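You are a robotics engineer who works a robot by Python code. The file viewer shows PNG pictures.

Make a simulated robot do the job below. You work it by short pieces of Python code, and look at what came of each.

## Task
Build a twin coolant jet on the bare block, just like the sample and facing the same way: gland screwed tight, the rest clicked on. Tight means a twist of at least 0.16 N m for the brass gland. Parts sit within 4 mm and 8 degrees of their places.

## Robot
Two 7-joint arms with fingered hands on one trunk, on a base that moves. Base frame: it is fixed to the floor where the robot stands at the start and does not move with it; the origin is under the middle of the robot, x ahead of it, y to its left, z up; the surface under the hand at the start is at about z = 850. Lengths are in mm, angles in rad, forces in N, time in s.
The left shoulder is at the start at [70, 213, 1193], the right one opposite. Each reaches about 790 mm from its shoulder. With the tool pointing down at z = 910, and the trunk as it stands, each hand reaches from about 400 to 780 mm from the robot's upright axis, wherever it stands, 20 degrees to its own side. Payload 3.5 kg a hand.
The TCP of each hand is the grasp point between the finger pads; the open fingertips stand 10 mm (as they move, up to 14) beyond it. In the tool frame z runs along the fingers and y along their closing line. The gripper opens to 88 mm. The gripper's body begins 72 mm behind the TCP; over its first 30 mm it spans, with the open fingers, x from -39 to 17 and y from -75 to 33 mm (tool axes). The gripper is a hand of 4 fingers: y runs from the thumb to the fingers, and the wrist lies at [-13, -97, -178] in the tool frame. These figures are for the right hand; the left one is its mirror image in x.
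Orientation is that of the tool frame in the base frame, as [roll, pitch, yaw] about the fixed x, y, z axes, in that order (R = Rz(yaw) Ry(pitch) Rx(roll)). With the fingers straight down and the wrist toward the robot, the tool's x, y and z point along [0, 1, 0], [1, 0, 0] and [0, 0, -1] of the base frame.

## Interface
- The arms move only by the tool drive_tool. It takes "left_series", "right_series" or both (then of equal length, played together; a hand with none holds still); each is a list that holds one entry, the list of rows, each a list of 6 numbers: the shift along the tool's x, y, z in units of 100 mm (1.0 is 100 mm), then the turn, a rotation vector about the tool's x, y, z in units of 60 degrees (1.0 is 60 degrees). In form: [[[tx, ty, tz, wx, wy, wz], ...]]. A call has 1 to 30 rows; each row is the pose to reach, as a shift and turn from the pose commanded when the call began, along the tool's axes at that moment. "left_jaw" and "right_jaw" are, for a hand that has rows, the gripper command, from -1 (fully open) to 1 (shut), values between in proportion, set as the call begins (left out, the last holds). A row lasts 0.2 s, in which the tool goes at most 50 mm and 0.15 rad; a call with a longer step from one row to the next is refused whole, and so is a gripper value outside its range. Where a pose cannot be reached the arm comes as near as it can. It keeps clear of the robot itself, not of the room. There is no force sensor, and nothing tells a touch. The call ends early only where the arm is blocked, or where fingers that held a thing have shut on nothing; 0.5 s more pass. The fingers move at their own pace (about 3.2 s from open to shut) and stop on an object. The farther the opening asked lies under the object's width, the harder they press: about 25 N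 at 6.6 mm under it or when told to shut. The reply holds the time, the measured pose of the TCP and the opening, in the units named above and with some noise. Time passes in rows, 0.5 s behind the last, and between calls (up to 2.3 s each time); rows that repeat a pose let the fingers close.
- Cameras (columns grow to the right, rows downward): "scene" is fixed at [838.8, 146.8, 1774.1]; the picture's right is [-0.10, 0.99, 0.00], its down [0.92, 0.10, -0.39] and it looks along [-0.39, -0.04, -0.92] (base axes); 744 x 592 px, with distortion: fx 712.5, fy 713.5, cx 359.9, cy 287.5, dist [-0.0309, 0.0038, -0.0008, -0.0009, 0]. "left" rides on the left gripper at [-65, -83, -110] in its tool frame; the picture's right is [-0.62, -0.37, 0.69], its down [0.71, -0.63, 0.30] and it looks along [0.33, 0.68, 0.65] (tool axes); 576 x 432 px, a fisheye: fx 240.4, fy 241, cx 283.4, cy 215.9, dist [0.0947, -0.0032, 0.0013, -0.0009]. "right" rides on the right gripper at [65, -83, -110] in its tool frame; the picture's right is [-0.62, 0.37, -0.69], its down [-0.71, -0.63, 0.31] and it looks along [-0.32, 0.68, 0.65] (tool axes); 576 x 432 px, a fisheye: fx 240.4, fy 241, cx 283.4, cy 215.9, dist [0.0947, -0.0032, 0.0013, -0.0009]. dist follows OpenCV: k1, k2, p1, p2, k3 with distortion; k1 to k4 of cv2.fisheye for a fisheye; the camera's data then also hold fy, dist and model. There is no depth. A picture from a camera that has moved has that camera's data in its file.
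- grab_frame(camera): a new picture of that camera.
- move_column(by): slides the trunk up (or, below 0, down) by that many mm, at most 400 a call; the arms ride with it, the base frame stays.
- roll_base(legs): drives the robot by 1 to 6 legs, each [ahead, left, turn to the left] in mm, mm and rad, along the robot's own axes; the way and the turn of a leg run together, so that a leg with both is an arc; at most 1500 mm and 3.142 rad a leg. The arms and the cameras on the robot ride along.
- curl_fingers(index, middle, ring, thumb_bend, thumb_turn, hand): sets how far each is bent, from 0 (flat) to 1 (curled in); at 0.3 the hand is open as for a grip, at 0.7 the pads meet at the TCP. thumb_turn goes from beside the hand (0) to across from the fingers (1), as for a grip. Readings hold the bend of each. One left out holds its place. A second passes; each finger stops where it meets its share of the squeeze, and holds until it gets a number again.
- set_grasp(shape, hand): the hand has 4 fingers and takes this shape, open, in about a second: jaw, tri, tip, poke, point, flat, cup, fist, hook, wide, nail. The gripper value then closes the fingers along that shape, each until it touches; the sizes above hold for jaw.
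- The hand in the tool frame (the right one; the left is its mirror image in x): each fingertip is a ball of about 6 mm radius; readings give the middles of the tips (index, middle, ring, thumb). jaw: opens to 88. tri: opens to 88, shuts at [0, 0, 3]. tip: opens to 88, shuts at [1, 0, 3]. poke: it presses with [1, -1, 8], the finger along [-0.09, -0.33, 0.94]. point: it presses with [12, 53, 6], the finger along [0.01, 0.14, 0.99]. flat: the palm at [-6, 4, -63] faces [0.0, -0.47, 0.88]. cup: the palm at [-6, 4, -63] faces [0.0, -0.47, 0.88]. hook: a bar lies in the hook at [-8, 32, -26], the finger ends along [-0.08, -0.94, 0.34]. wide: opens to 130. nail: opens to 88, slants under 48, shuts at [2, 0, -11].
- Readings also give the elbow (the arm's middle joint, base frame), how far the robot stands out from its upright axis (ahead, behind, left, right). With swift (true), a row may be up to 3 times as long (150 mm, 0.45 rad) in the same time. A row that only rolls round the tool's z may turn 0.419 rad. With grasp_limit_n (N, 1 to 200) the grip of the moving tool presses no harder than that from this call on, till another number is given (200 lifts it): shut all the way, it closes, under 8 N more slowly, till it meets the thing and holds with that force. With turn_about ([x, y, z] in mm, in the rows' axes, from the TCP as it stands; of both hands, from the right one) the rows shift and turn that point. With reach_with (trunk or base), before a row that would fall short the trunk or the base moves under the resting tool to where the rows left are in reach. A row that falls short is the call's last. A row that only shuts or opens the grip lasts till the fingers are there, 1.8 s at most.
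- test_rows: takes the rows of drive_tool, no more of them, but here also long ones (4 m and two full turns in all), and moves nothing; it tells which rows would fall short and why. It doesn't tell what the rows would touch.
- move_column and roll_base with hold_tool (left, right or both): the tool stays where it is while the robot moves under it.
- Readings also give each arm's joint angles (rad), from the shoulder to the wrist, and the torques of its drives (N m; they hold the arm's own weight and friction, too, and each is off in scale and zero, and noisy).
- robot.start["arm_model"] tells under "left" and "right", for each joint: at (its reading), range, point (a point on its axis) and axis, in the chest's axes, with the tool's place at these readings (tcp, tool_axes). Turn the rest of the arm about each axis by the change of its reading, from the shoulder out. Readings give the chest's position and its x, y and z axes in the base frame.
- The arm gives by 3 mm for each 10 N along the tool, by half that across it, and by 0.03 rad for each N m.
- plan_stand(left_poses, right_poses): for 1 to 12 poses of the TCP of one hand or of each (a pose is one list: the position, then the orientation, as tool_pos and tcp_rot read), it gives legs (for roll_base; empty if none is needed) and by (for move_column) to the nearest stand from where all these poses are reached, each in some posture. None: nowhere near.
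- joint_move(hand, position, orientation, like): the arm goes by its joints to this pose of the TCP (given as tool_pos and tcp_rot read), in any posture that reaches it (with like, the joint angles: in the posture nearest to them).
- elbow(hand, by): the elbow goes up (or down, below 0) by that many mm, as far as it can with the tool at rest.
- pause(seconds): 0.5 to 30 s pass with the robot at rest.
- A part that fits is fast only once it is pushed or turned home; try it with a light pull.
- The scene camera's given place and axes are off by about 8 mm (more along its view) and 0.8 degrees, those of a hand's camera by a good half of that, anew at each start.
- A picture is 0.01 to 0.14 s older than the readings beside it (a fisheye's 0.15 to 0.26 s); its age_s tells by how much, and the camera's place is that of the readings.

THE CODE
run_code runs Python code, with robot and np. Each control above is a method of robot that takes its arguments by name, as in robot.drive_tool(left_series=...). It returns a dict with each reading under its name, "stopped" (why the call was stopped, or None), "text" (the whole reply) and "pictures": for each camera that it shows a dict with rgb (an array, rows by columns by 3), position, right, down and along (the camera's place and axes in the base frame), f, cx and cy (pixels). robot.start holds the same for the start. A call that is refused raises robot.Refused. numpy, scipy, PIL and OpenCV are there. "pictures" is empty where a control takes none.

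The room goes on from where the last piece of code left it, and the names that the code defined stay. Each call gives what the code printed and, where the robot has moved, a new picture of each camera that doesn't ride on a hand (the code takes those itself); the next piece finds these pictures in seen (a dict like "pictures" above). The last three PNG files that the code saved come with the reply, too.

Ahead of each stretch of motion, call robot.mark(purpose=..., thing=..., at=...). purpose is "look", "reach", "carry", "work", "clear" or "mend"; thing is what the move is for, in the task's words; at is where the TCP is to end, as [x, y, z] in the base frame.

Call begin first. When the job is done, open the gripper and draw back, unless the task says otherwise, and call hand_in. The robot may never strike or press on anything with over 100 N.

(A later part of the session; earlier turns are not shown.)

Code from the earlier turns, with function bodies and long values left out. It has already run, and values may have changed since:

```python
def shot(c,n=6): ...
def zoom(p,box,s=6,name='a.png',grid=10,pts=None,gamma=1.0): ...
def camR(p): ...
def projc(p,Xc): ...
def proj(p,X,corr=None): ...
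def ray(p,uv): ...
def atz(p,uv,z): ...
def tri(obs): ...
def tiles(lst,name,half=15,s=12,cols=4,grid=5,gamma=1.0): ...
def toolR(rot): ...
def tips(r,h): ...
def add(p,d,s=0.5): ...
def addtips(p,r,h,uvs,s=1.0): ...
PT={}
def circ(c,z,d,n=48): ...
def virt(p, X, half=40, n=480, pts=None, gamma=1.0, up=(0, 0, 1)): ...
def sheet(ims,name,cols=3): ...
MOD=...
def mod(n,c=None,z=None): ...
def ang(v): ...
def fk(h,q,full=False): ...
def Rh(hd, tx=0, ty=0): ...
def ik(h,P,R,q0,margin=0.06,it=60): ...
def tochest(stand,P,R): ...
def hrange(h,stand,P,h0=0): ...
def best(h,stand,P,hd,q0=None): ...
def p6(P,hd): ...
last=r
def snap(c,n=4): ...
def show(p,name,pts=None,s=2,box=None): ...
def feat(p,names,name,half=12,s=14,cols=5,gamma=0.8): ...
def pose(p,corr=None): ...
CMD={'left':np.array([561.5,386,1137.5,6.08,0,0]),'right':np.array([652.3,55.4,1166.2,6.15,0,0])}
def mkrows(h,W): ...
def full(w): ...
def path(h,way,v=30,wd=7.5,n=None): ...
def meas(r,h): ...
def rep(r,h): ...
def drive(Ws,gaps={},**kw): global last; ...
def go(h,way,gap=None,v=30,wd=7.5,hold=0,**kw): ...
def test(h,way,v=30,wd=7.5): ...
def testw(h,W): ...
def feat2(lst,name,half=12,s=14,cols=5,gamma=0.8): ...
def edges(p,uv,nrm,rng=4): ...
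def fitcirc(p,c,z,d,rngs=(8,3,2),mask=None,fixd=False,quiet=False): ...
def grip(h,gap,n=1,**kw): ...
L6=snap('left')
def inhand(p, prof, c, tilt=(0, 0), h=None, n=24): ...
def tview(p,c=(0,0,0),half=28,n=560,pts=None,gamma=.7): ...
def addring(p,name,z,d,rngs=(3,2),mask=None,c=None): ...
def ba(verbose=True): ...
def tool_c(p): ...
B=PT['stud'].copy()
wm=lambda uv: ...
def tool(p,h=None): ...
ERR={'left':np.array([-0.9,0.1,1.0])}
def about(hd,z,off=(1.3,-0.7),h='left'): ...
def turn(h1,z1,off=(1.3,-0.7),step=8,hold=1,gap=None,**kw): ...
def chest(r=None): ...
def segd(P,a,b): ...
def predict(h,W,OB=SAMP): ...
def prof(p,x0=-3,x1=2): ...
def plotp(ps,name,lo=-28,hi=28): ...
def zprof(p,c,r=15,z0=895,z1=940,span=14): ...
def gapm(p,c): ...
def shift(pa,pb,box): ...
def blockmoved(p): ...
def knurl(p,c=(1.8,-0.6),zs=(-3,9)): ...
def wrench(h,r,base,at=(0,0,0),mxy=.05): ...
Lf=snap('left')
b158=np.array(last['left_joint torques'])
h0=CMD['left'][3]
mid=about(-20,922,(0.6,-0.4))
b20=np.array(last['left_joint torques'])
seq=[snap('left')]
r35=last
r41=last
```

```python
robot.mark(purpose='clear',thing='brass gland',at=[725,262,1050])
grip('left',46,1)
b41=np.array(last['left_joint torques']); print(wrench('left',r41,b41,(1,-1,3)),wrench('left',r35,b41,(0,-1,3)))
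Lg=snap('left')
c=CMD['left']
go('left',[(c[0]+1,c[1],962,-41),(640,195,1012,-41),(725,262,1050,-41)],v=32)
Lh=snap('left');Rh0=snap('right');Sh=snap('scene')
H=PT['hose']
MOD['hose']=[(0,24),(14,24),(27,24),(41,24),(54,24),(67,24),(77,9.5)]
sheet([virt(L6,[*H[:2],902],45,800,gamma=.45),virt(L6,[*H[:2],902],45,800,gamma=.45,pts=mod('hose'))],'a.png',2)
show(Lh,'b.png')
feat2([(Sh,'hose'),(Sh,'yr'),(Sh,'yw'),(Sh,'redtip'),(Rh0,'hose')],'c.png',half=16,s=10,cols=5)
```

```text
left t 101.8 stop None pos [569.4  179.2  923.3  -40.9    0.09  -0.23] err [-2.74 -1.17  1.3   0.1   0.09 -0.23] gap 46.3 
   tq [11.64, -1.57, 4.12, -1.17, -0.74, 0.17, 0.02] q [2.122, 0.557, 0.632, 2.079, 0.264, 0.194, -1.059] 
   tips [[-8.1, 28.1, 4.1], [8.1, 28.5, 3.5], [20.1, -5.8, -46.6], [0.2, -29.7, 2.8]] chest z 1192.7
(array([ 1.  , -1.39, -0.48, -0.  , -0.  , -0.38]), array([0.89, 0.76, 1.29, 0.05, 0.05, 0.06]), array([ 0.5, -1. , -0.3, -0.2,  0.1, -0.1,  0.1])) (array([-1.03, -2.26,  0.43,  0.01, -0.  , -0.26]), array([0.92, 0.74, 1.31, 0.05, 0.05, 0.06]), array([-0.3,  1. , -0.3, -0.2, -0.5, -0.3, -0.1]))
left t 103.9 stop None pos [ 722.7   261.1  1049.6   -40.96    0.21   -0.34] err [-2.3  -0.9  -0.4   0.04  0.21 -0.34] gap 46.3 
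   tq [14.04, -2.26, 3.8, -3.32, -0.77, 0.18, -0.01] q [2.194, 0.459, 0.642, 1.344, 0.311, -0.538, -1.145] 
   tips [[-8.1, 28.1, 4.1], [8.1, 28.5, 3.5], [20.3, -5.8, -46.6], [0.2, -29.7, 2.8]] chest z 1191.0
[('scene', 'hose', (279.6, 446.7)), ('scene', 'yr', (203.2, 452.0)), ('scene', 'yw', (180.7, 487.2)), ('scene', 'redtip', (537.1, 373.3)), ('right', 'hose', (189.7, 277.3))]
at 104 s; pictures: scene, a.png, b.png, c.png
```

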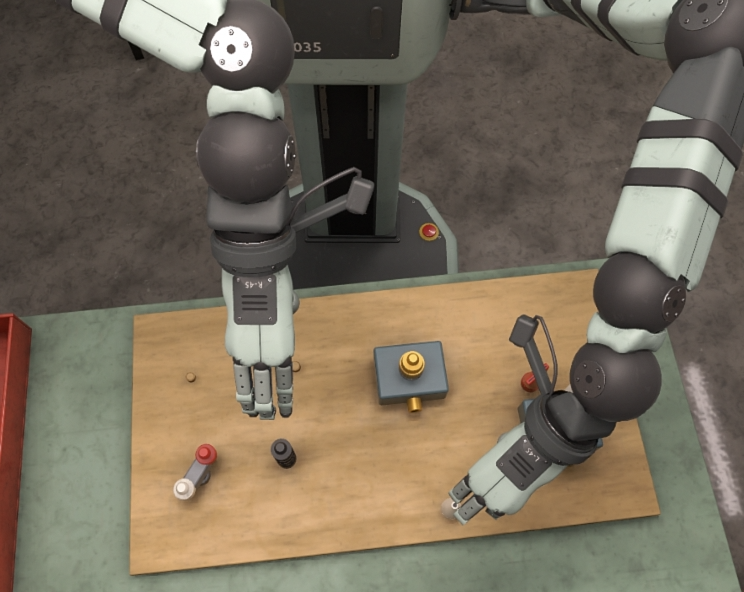

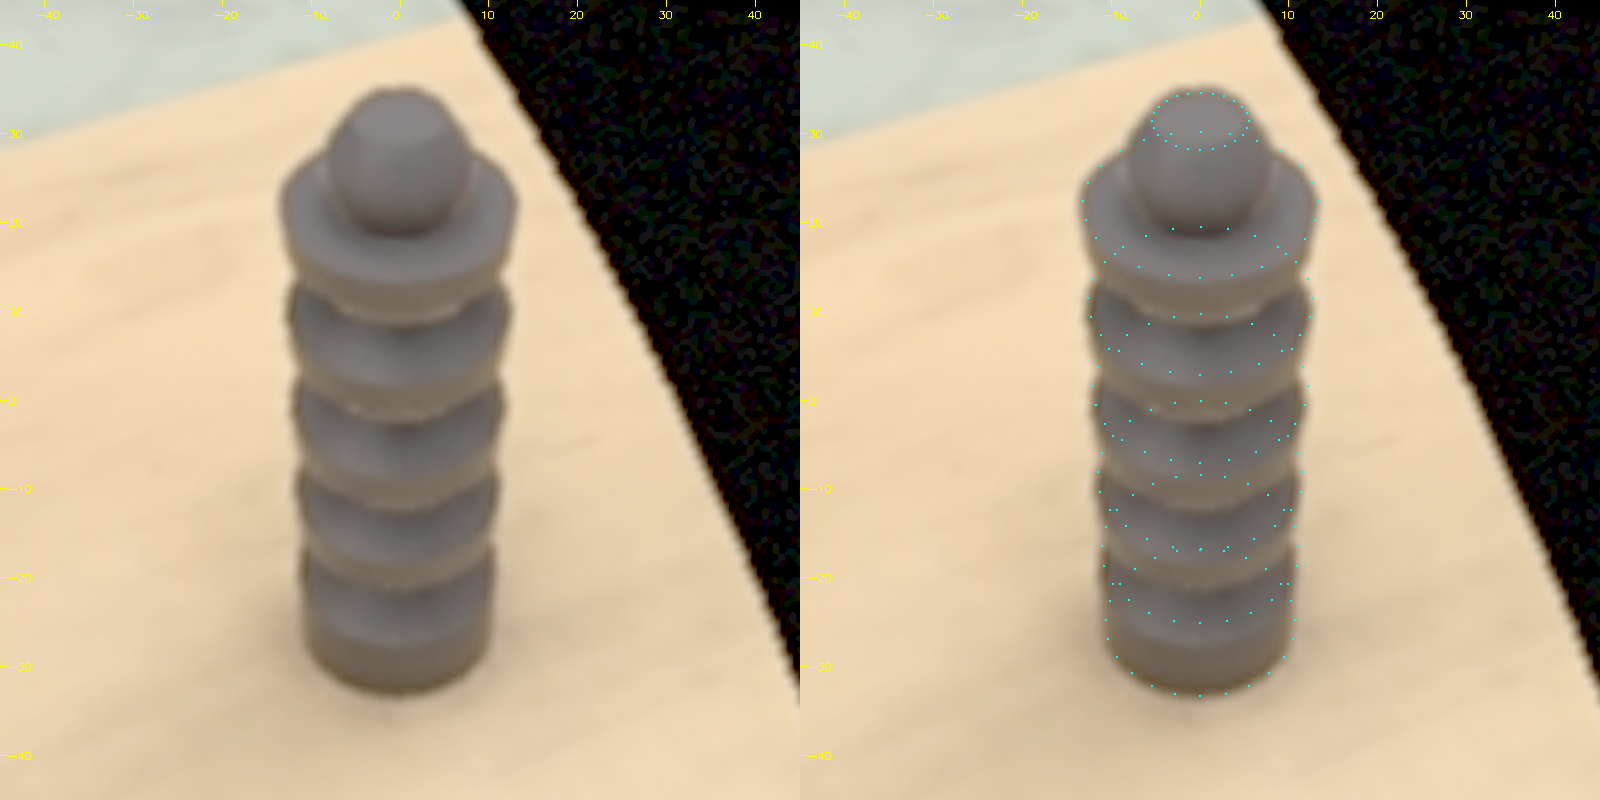

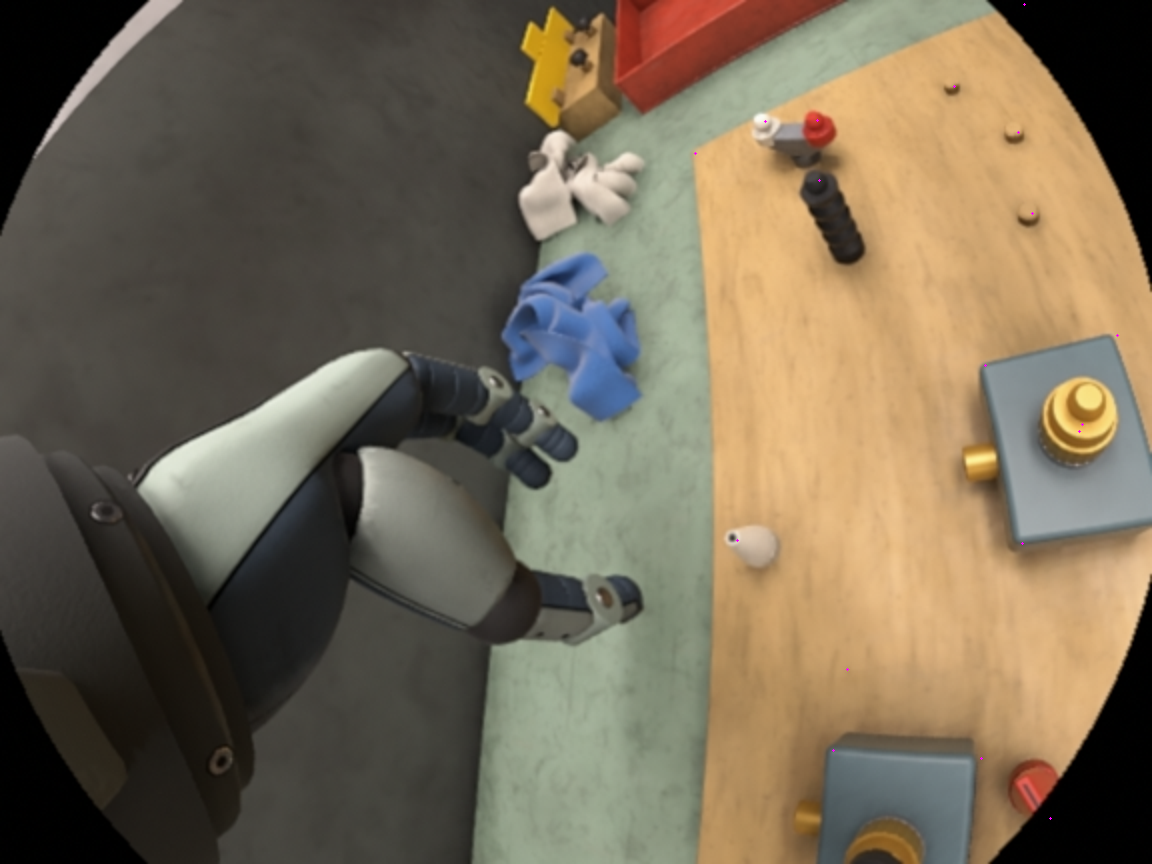

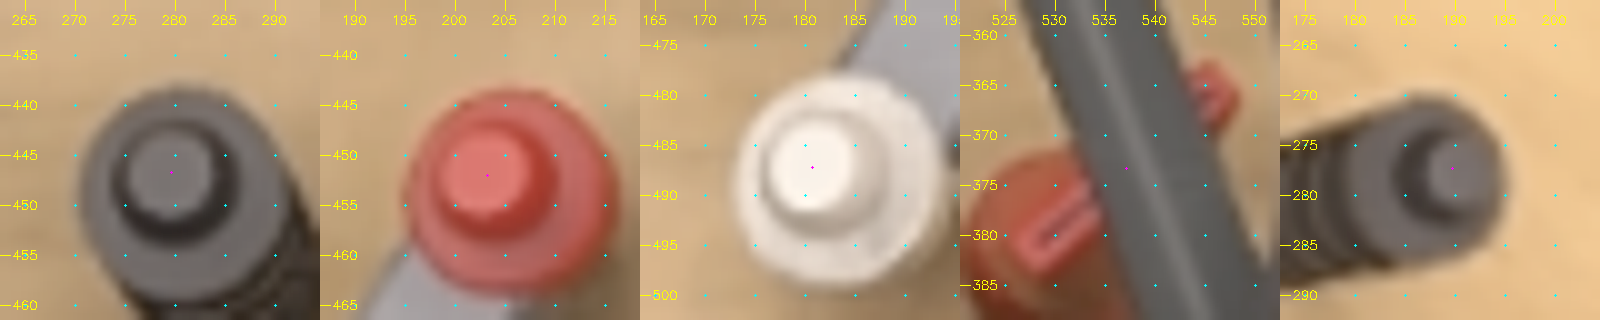

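```python
MOD['hose']=[(0,24),(10,24),(24.2,24),(38.4,24),(52.6,24),(66.8,24),(77,9.5)]
print(meas(last,'right'),CMD['right'])
testw('right',[(H[0],H[1],957,25),(H[0],H[1],897,25),(H[0],H[1],960,25),(571,181,990,40),(571,181,962,40)])
robot.mark(purpose='reach',thing='black hose',at=[float(H[0]),float(H[1]),897.5])
last=robot.set_grasp(shape='tri',hand='right')
go('right',[(690,37,1030,21),(H[0],H[1],958,25)],gap=46,v=34,hold=2)
R10=snap('right');L10=snap('left')
show(R10,'a.png')
PT['G']=np.r_[B[:2],944.5]
feat2([(R10,'hose'),(R10,'yr'),(R10,'yw'),(R10,'p1'),(R10,'p2'),(R10,'wh'),(L10,'G'),(Sh,'G'),(Rh0,'G'),(L10,'wh'),(L10,'p1'),(L10,'p2')],'c.png',half=20,s=10,cols=4)
zoom(R10,(225,195,330,320),9,'b.png',pts=proj(R10,tool(R10)[0]+np.array(last['right_fingertips'])@tool(R10)[1].T),gamma=.6,grid=5)
```

```text
[ 652.8     54.3   1166.7      6.199    0.091   -0.115] [ 652.3    55.4  1166.2     6.15    0.      0.  ]
every row is in reach
right fingertips at the last pose, as now bent (base frame): [[604.0, 215.0, 961.0], [614.0, 205.0, 960.0], [623.0, 194.0, 963.0], [531.0, 147.0, 962.0]]
right t 107.3 stop None pos [694.5   33.1  959.5   24.71  -0.15  -0.17] err [-0.69 -1.84  1.5  -0.29 -0.15 -0.17] gap 45.3 
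   tq [17.41, 0.07, 5.67, -2.21, -0.43, 0.5, 0.03] q [2.04, 0.33, 0.869, 1.703, 0.648, 0.188, -0.539] 
   tips [[6.6, 28.1, 4.0], [-6.8, 29.2, 3.0], [-21.9, -5.6, -46.5], [1.0, -29.3, 2.7]] chest z 1193.2
[('right', 'hose', (255.6, 265.4)), ('right', 'yr', (291.4, 366.3)), ('right', 'yw', (325.6, 349.2)), ('right', 'p1', (67.0, 363.5)), ('right', 'p2', (122.1, 454.0)), ('right', 'wh', (178.8, 50.4)), ('left', 'G', (547.3, 197.2)), ('scene', 'G', (412.5, 358.3)), ('right', 'G', (39.5, 253.5)), ('left', 'wh', (368.4, 267.6)), ('left', 'p1', (515.9, 104.0)), ('left', 'p2', (508.5, 63.4))]
at 107 s; pictures: scene, a.png, c.png, b.png
```

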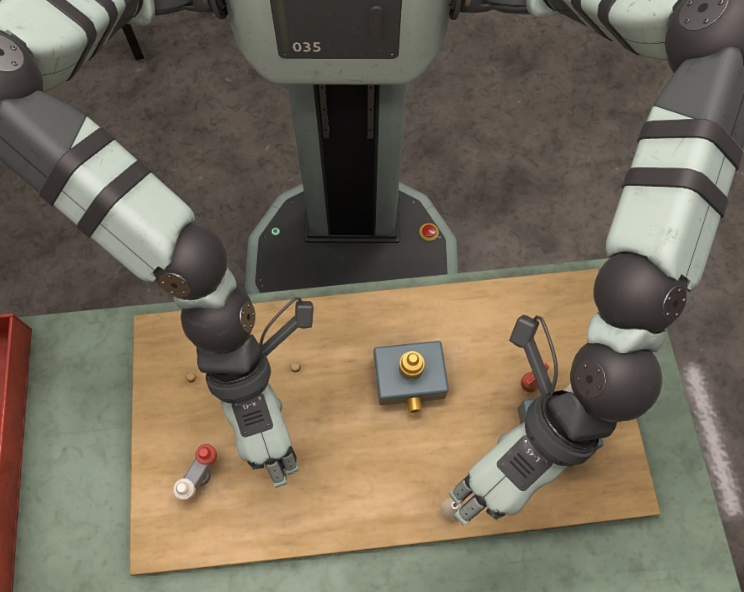

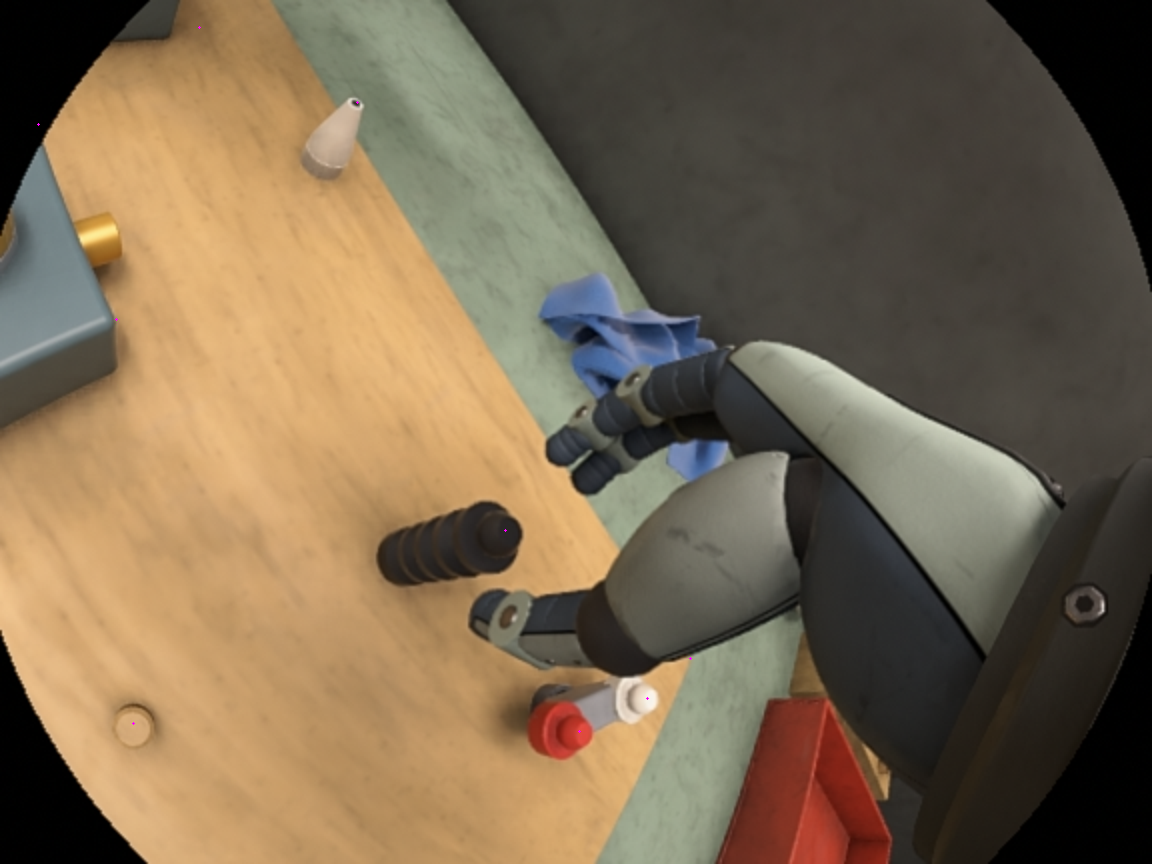

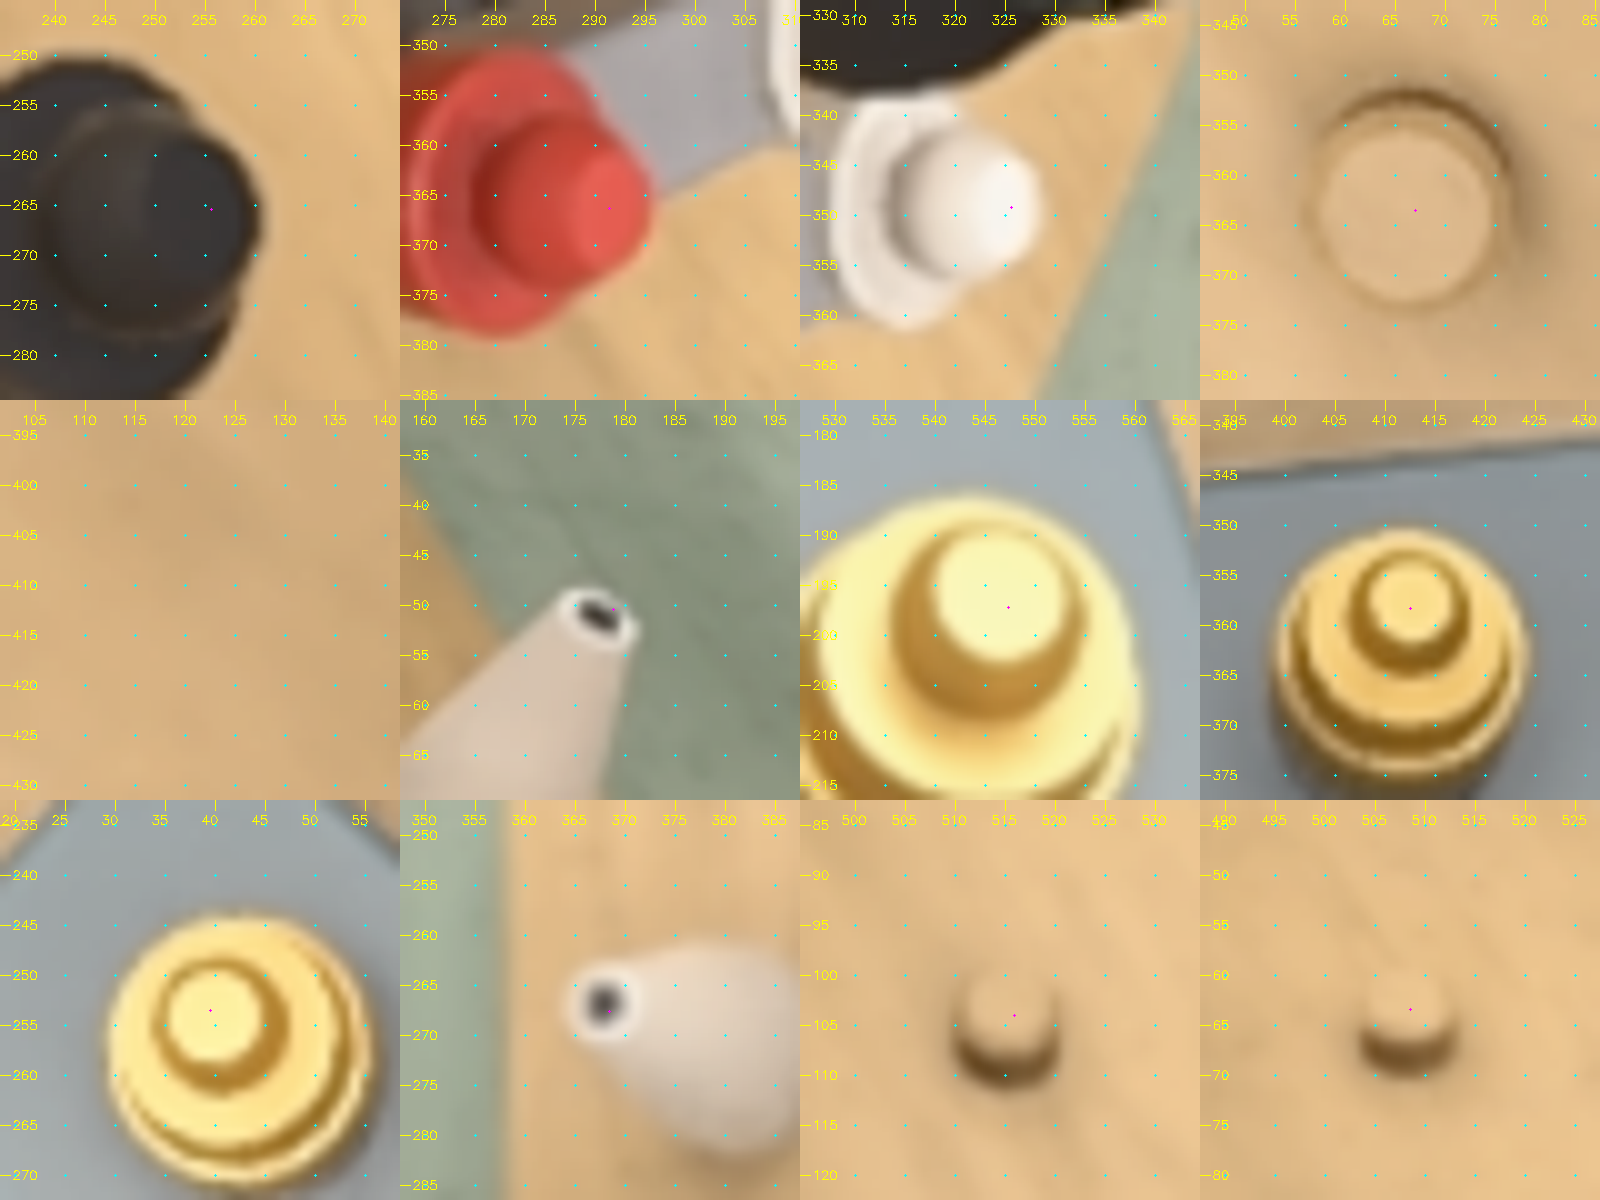

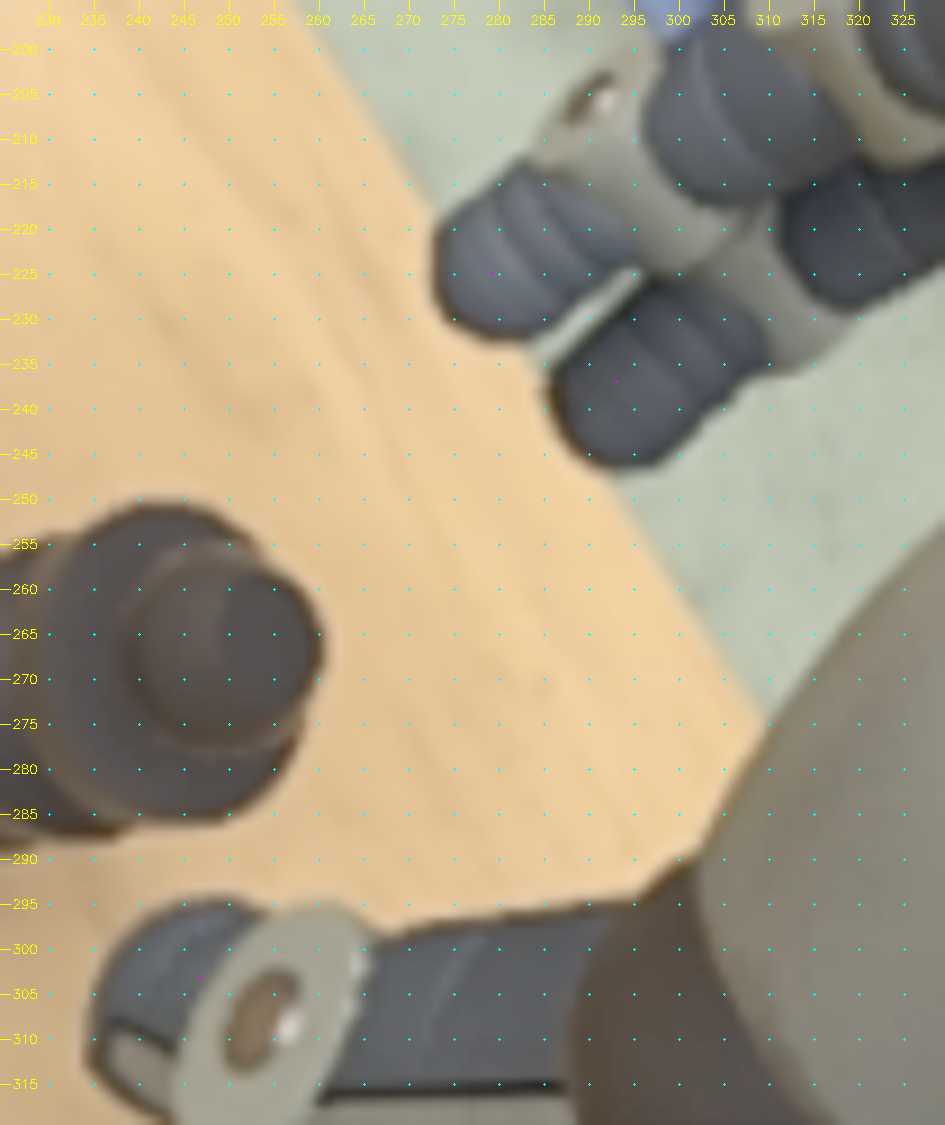

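```python
add(R10,dict(hose=(255,265.8),yr=(291.7,366.2),yw=(325,349),p1=(66,364),wh=(177.4,51.2)))
add(L10,dict(G=(546.5,196.3),wh=(367.8,266.9),p1=(515.4,103.2),p2=(508.3,62.8)));add(Sh,dict(G=(412.6,357.7)));add(Rh0,dict(G=(39.8,254.1),hose=(190.6,278)))
addtips(R10,last,'right',[(281,224),(294.3,238.5),None,(246,306.5)],1.2)
ba(['stud','G','wh','hose','yr','yw','redtip','cFL'])
H=PT['hose']; T,R=tool_c(R10); print(T,R.T@(H-T))
ERR['right']=(T-CMD['right'][:3]+np.array([-0.3,-1.5,1.0]))/2; print(ERR)
e=ERR['right']
go('right',[(H[0]-e[0],H[1]-e[1],930,25),(H[0]-e[0],H[1]-e[1],897.3-e[2],25)],v=16,hold=2)
R11=snap('right');L11=snap('left')
T,R=tool(R11); print(T)
sheet([tview(R11,(0,0,-3),40,600,gamma=.5),tview(R11,(0,0,-3),40,600,gamma=.5,pts=inhand(R11,MOD['hose'],(0,0,34))),virt(L11,[*H[:2],905],50,600,gamma=.5,pts=tips(last,'right'))],'a.png')
```

```text
scene [ 4.879 -0.349 -9.796  7.716 -9.57  -5.76 ] [2.3 2.5 1.3 3.1 2.8 1.8]
left [ 2.846  0.597 -1.754 -3.571  3.172 -9.953] [0.5 0.5 0.7 2.2 1.9 1.9]
right [ 1.498  0.402  9.301 -1.326  2.066  5.343] [0.6 0.5 0.8 2.1 2.2 1.9]
  picture shift (base) left [ 0.53  0.6  -0.48] [ 0.6  0.5 -1.1]
  picture shift (base) right [ 0.09 -0.15  0.15] [ 0.5 -0.5 -0.9]
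  picture shift (base) left [-0.21  0.15 -0.12] [0.7 0.4 0.3]
  picture shift (base) right [-0.03  0.34 -0.07] [1.1 0.2 0.3]
washer d, bias [30.851  0.21 ]
G [570.8 180.8 945.4] [0.6 0.5 1.5] [(0.2, -0.0), (-0.0, 0.3), (-0.0, -0.0)]
cFL [712.5 507.6 863.5] [1.1 1.1 1.2] [(0.1, 0.2), (-0.1, 0.1), (0.2, -0.1), (-0.1, 0.3)]
hose [695.4  34.5 940.7] [0.6 0.5 0.9] [(-0.2, -0.1), (-0.6, -0.2), (1.6, -0.2), (-0.3, -0.7), (-0.2, 0.1), (-0.2, 0.0), (0.2, 0.3), (-0.1, -0.0), (-0.4, -0.3)]
redtip [561.8 341.3 908.6] [0.7 0.8 1.2] [(-0.1, -0.1), (-0.1, 0.1), (-0.0, -0.1)]
stud [570.8 180.8 918.7] [0.5 0.4 0.8] [(0.0, -0.4), (-0.2, -0.3), (0.0, -0.2), (0.0, -0.2), (0.2, -0.3), (0.1, -0.3), (0.3, 0.2), (-0.0, -0.1)]
wh [734.3 246.8 909.7] [0.6 0.5 0.9] [(0.1, -0.1), (0.0, -0.1), (0.1, 0.0), (0.2, -0.1), (0.2, 0.0), (0.0, 0.2), (0.1, -0.2), (0.4, 0.1), (0.4, -0.3), (0.1, 0.1)]
yr [706.9 -61.2 910.2] [0.8 0.7 1.1] [(0.2, 0.1), (-0.4, -0.3), (0.9, 0.2), (-0.3, -0.1), (-0.2, 0.1)]
yw [751.3 -79.7 910.3] [0.9 0.8 1.1] [(0.2, 0.1), (-0.1, 0.3), (0.4, -0.1), (-0.2, 0.1), (0.1, 0.2)]
[694.886  34.192 957.405] [ 0.106  0.523 16.678]
{'left': array([-0.9,  0.1,  1. ]), 'right': array([-0.302, -1.124,  0.202])}
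right t 108.8 stop None pos [695.5   34.4  898.1   24.88   0.02  -0.17] err [-0.17 -1.2   1.   -0.12  0.02 -0.17] gap 45.3 
   tq [17.84, 0.81, 5.44, -1.48, -0.58, 0.44, 0.0] q [1.906, 0.295, 0.808, 1.648, 0.545, 0.281, -0.578] 
   tips [[6.6, 28.1, 4.0], [-6.8, 29.2, 3.0], [-21.9, -5.6, -46.5], [1.0, -29.3, 2.7]] chest z 1193.2
[693.901  34.67  895.829]
at 109 s; pictures: scene, a.png
```

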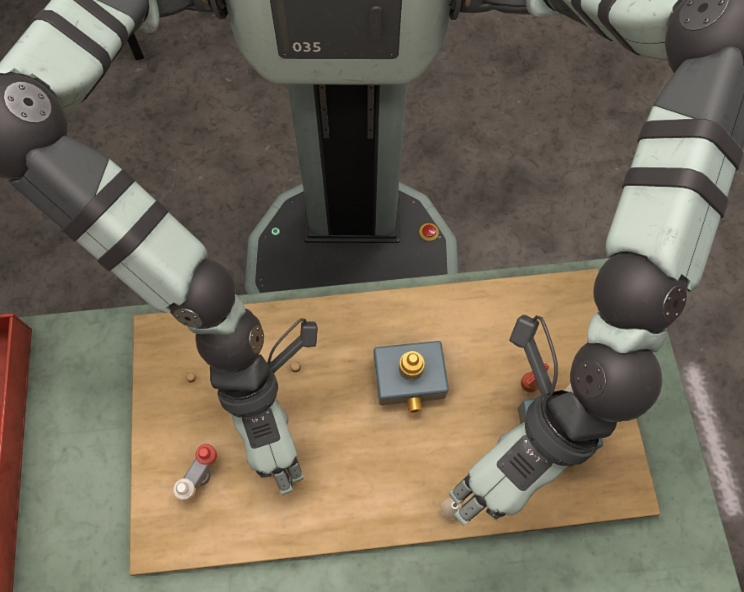

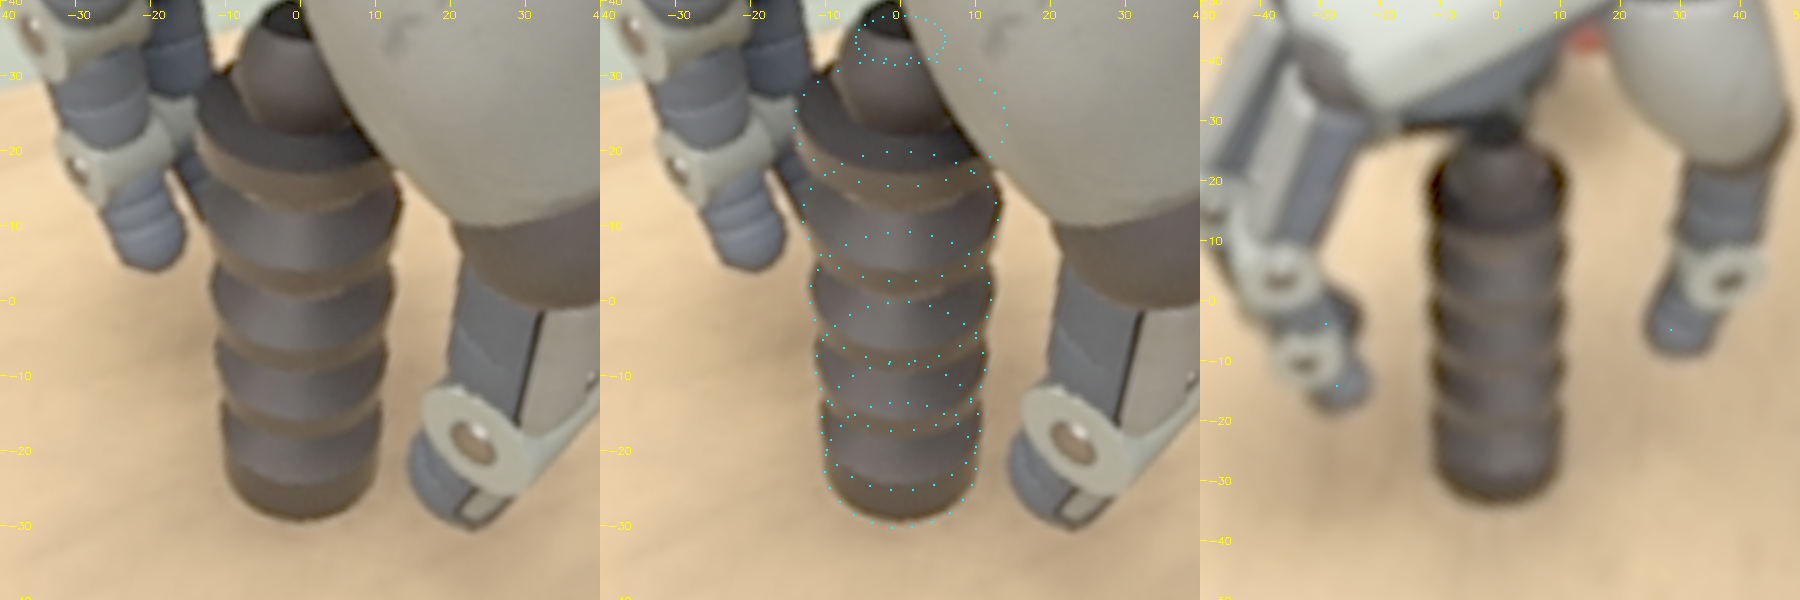

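```python
grip('right',0,2,grasp_limit_n=20)
R12=snap('right');L12=snap('left')
sheet([tview(R12,(0,0,-3),45,600,gamma=.5),tview(R12,(0,0,-3),45,600,gamma=.5,pts=inhand(R12,MOD['hose'],(0,0,32))),virt(L12,[*H[:2],905],50,600,gamma=.5,pts=tips(last,'right'))],'a.png')
```

```text
right t 110.9 stop None pos [695.6   34.9  898.4   24.88   0.02  -0.17] err [-0.07 -0.7   1.3  -0.12  0.02 -0.17] gap 13.7 
   tq [17.52, 0.32, 5.25, -1.99, -0.56, 0.4, -0.01] q [1.906, 0.293, 0.808, 1.648, 0.545, 0.281, -0.576] 
   tips [[8.9, 14.1, 3.9], [-6.9, 12.5, 3.1], [-21.1, -5.8, -51.7], [-0.2, -15.2, 1.9]] chest z 1193.2
at 111 s; pictures: scene, a.png
```

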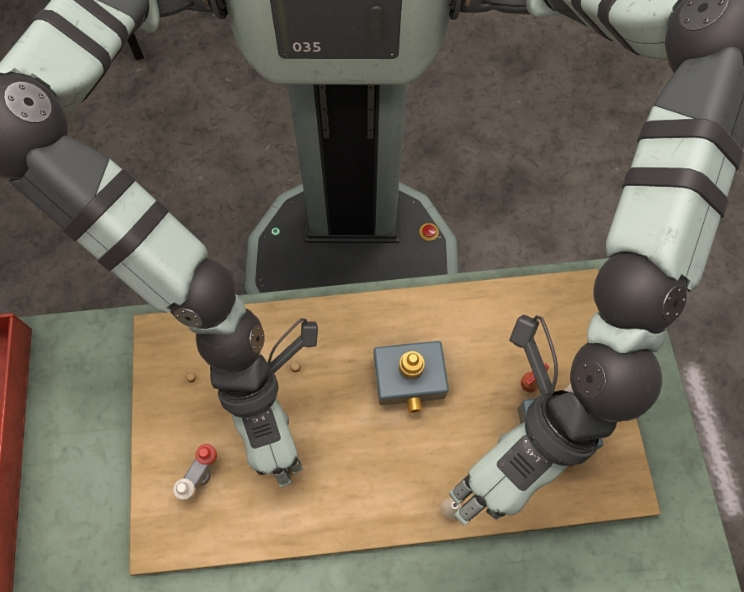

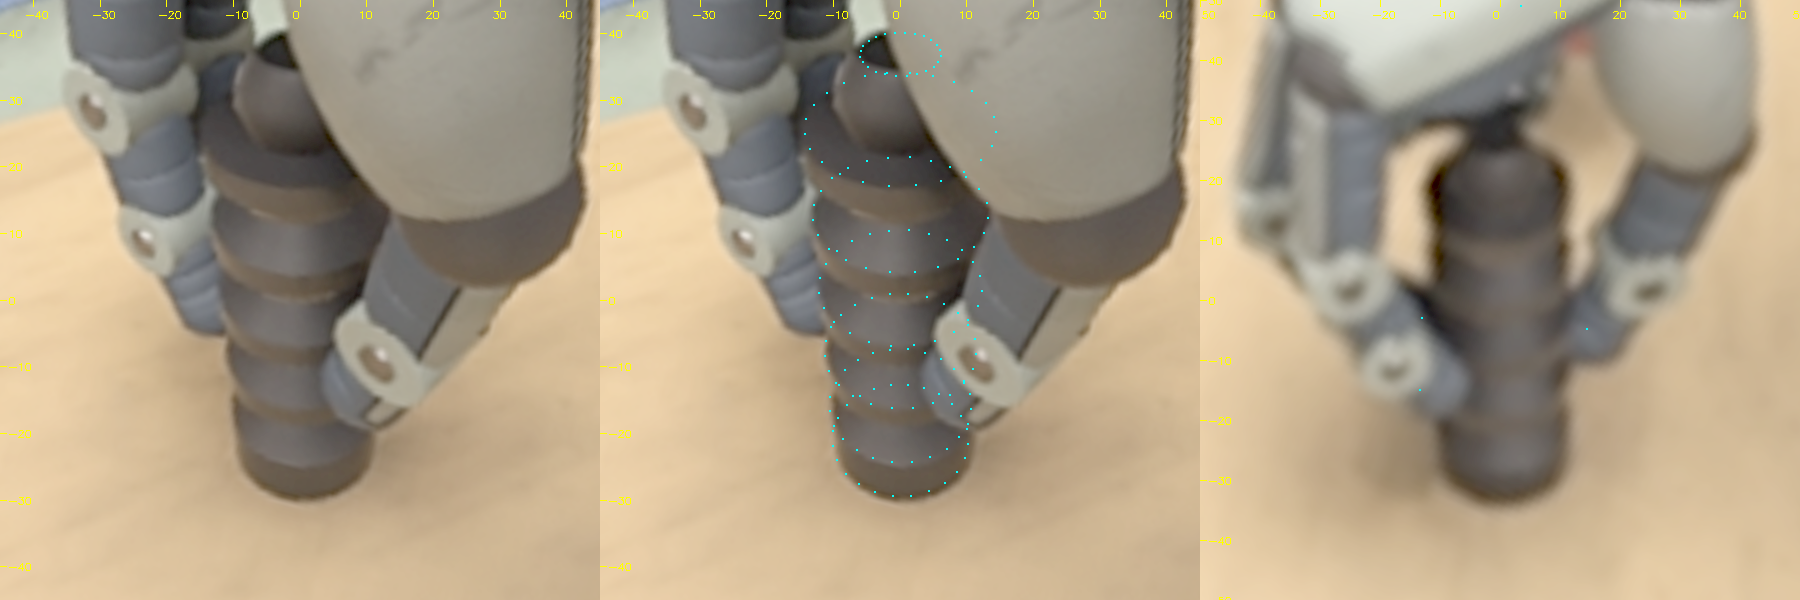

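```python
B=PT['G'].copy(); c=CMD['right'].copy()
robot.mark(purpose='carry',thing='black hose',at=[float(B[0]),float(B[1]),968])
W=[np.r_[c[:2],c[2]+5,c[3:]]]+list(path('right',[(c[0],c[1],925,25),(650,90,985,31),(B[0]-e[0],B[1]-e[1],985,40)],v=28))
drive({'right':W+[W[-1]]*2})
R13=snap('right');L13=snap('left');S13=snap('scene')
GM=np.vstack([circ(B,945.4,9.5,24),circ(B,935.7,24,24)])
def two(p,q,prof,c,tilt,extra,zc,name='a.png',gamma=.5,half=40):
    P=np.vstack([inhand(p,prof,c,tilt),extra]); X=[*B[:2],zc] if np.isscalar(zc) else zc
    sheet([virt(a,X,half,750,gamma=gamma,pts=pp) for pp in(None,P) for a in(p,q)],name,2)
two(R13,L13,MOD['hose'],(0,0,32.5),(0,0),GM,965,half=50)
```

```text
right t 113.9 stop None pos [569.3  181.   987.4   39.89   0.49   0.06] err [-1.76 -0.94  2.4  -0.11  0.49  0.06] gap 15.0 
   tq [14.7, 2.5, 5.48, -2.45, -0.4, 0.5, 0.02] q [2.114, 0.005, 1.087, 1.82, 0.764, 0.192, -0.33] 
   tips [[5.9, 12.3, 2.3], [-9.2, 12.4, 2.8], [-20.6, -4.1, -55.9], [-0.2, -15.2, 1.9]] chest z 1191.1
at 114 s; pictures: scene, a.png
```

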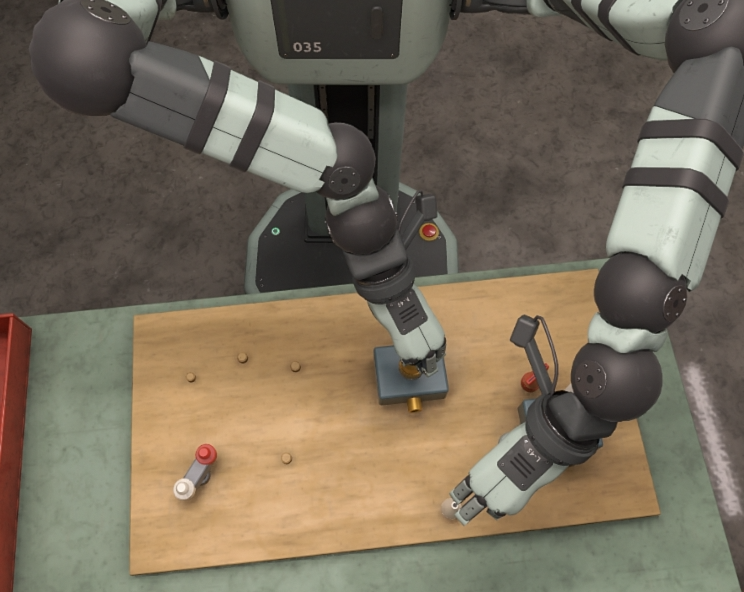

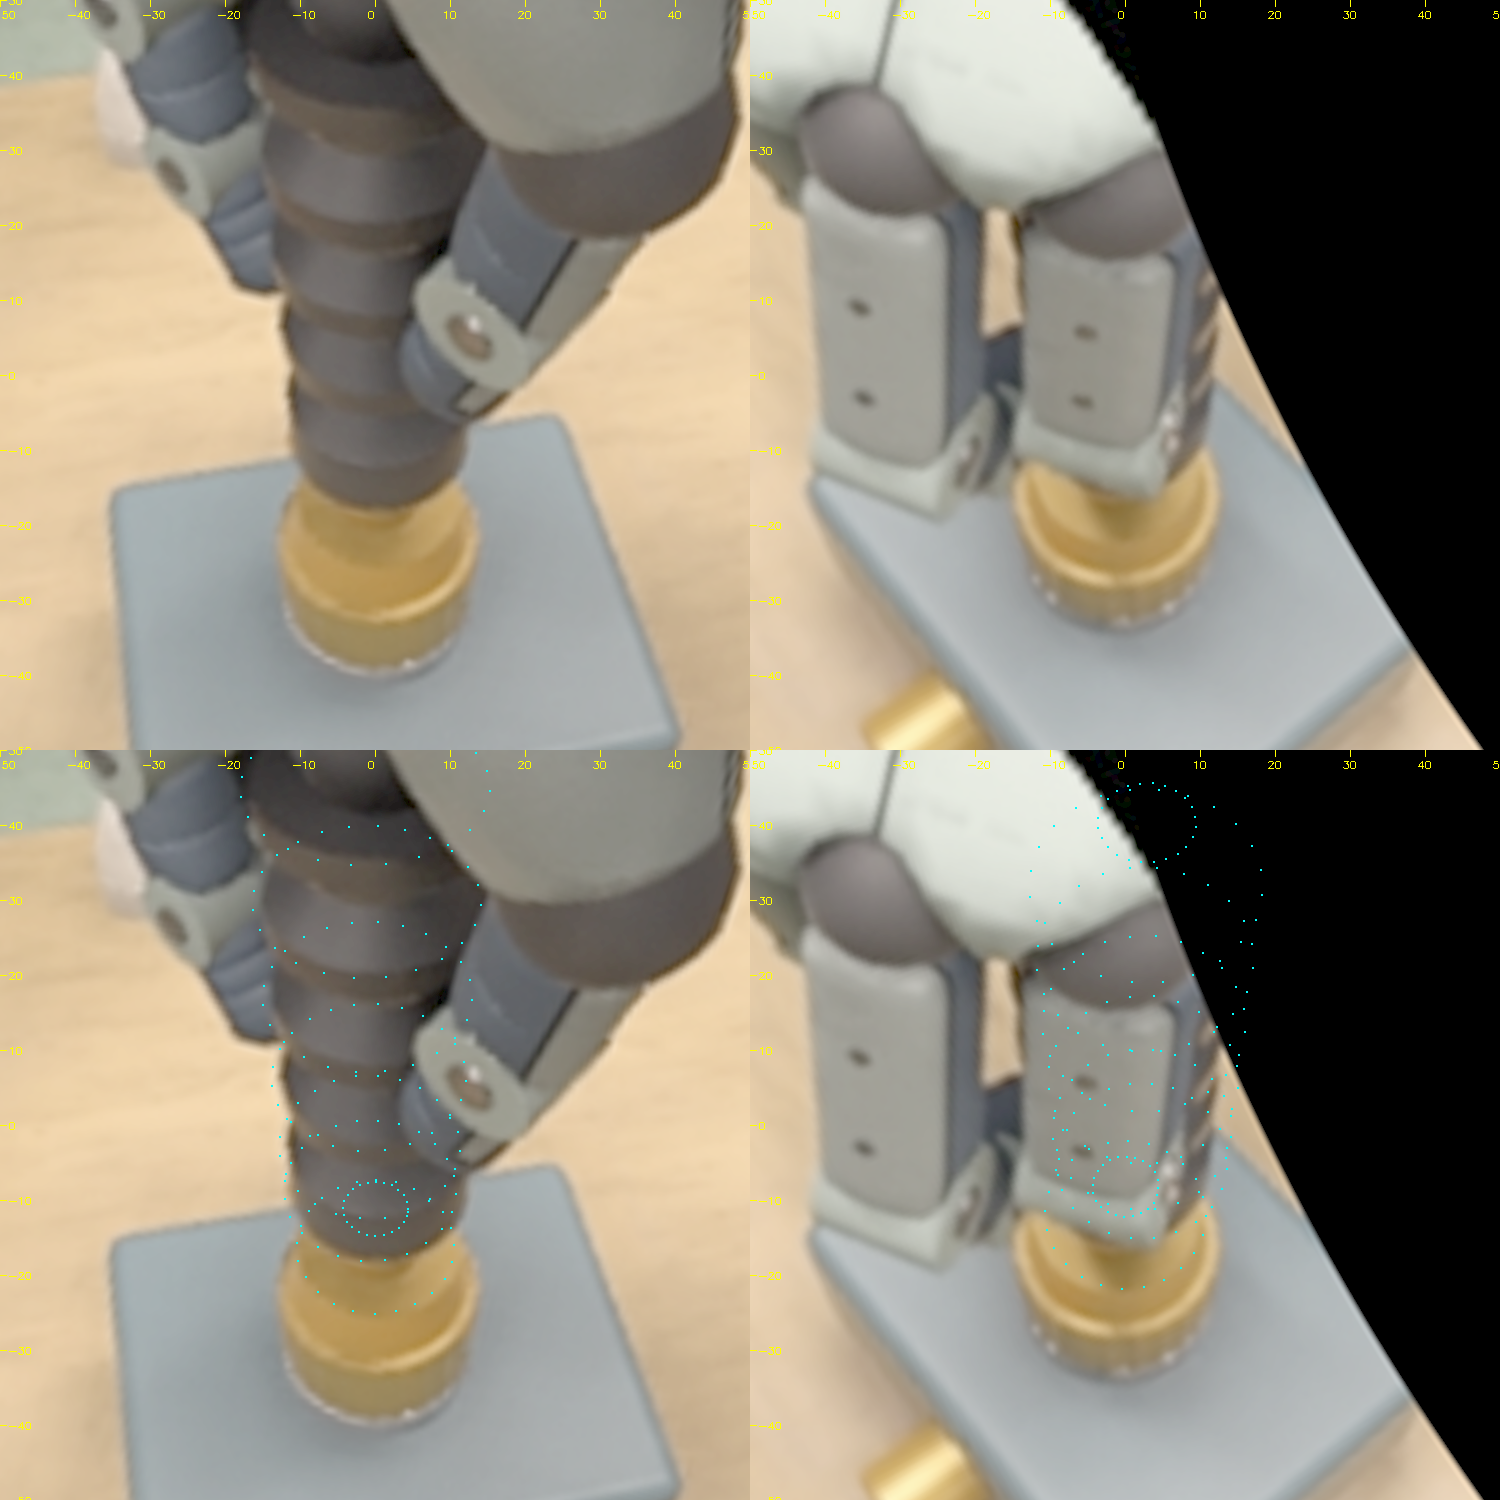

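```python
bH=np.array(last['right_joint torques'])
def zs(h,Z,gap=None,dxy=(0,0),**kw):
    c=CMD[h].copy(); c[:2]+=dxy; return drive({h:[np.r_[c[:2],z,c[3:]] for z in Z]},{h:gap},**kw)
robot.mark(purpose='work',thing='black hose',at=[float(B[0]),float(B[1]),968])
zs('right',[981,976,972,969,967,965.5,965.5]); print(wrench('right',last,bH,(0,0,30)))
R14=snap('right');L14=snap('left')
print(tool(R13)[0],tool(R14)[0])
sheet([tview(R13,(0,0,20),40,600,gamma=.5),tview(R14,(0,0,20),40,600,gamma=.5),virt(L14,[*B[:2],950],40,600,gamma=.5)],'a.png')
```

```text
right t 115.4 stop None pos [569.7  181.8  971.4   39.89   0.03  -0.  ] err [-1.36 -0.14  5.9  -0.11  0.03 -0.  ] gap 15.6 
   tq [11.3, 2.3, 2.44, -1.05, 0.1, -0.13, 0.0] q [2.079, -0.007, 1.058, 1.815, 0.738, 0.237, -0.339] 
   tips [[5.9, 12.3, 2.3], [-9.2, 12.4, 2.8], [-20.6, -4.1, -55.9], [-0.2, -15.2, 1.9]] chest z 1192.7
(array([ 1.05, -0.07, -9.25,  0.01,  0.01, -0.09]), array([0.71, 0.72, 1.1 , 0.05, 0.05, 0.06]), array([ 0.1, -2. ,  0.9, -0.6,  1.3,  0.2,  0.1]))
[568.719 181.663 986.277] [569.849 182.776 969.002]
at 115 s; pictures: scene, a.png
```

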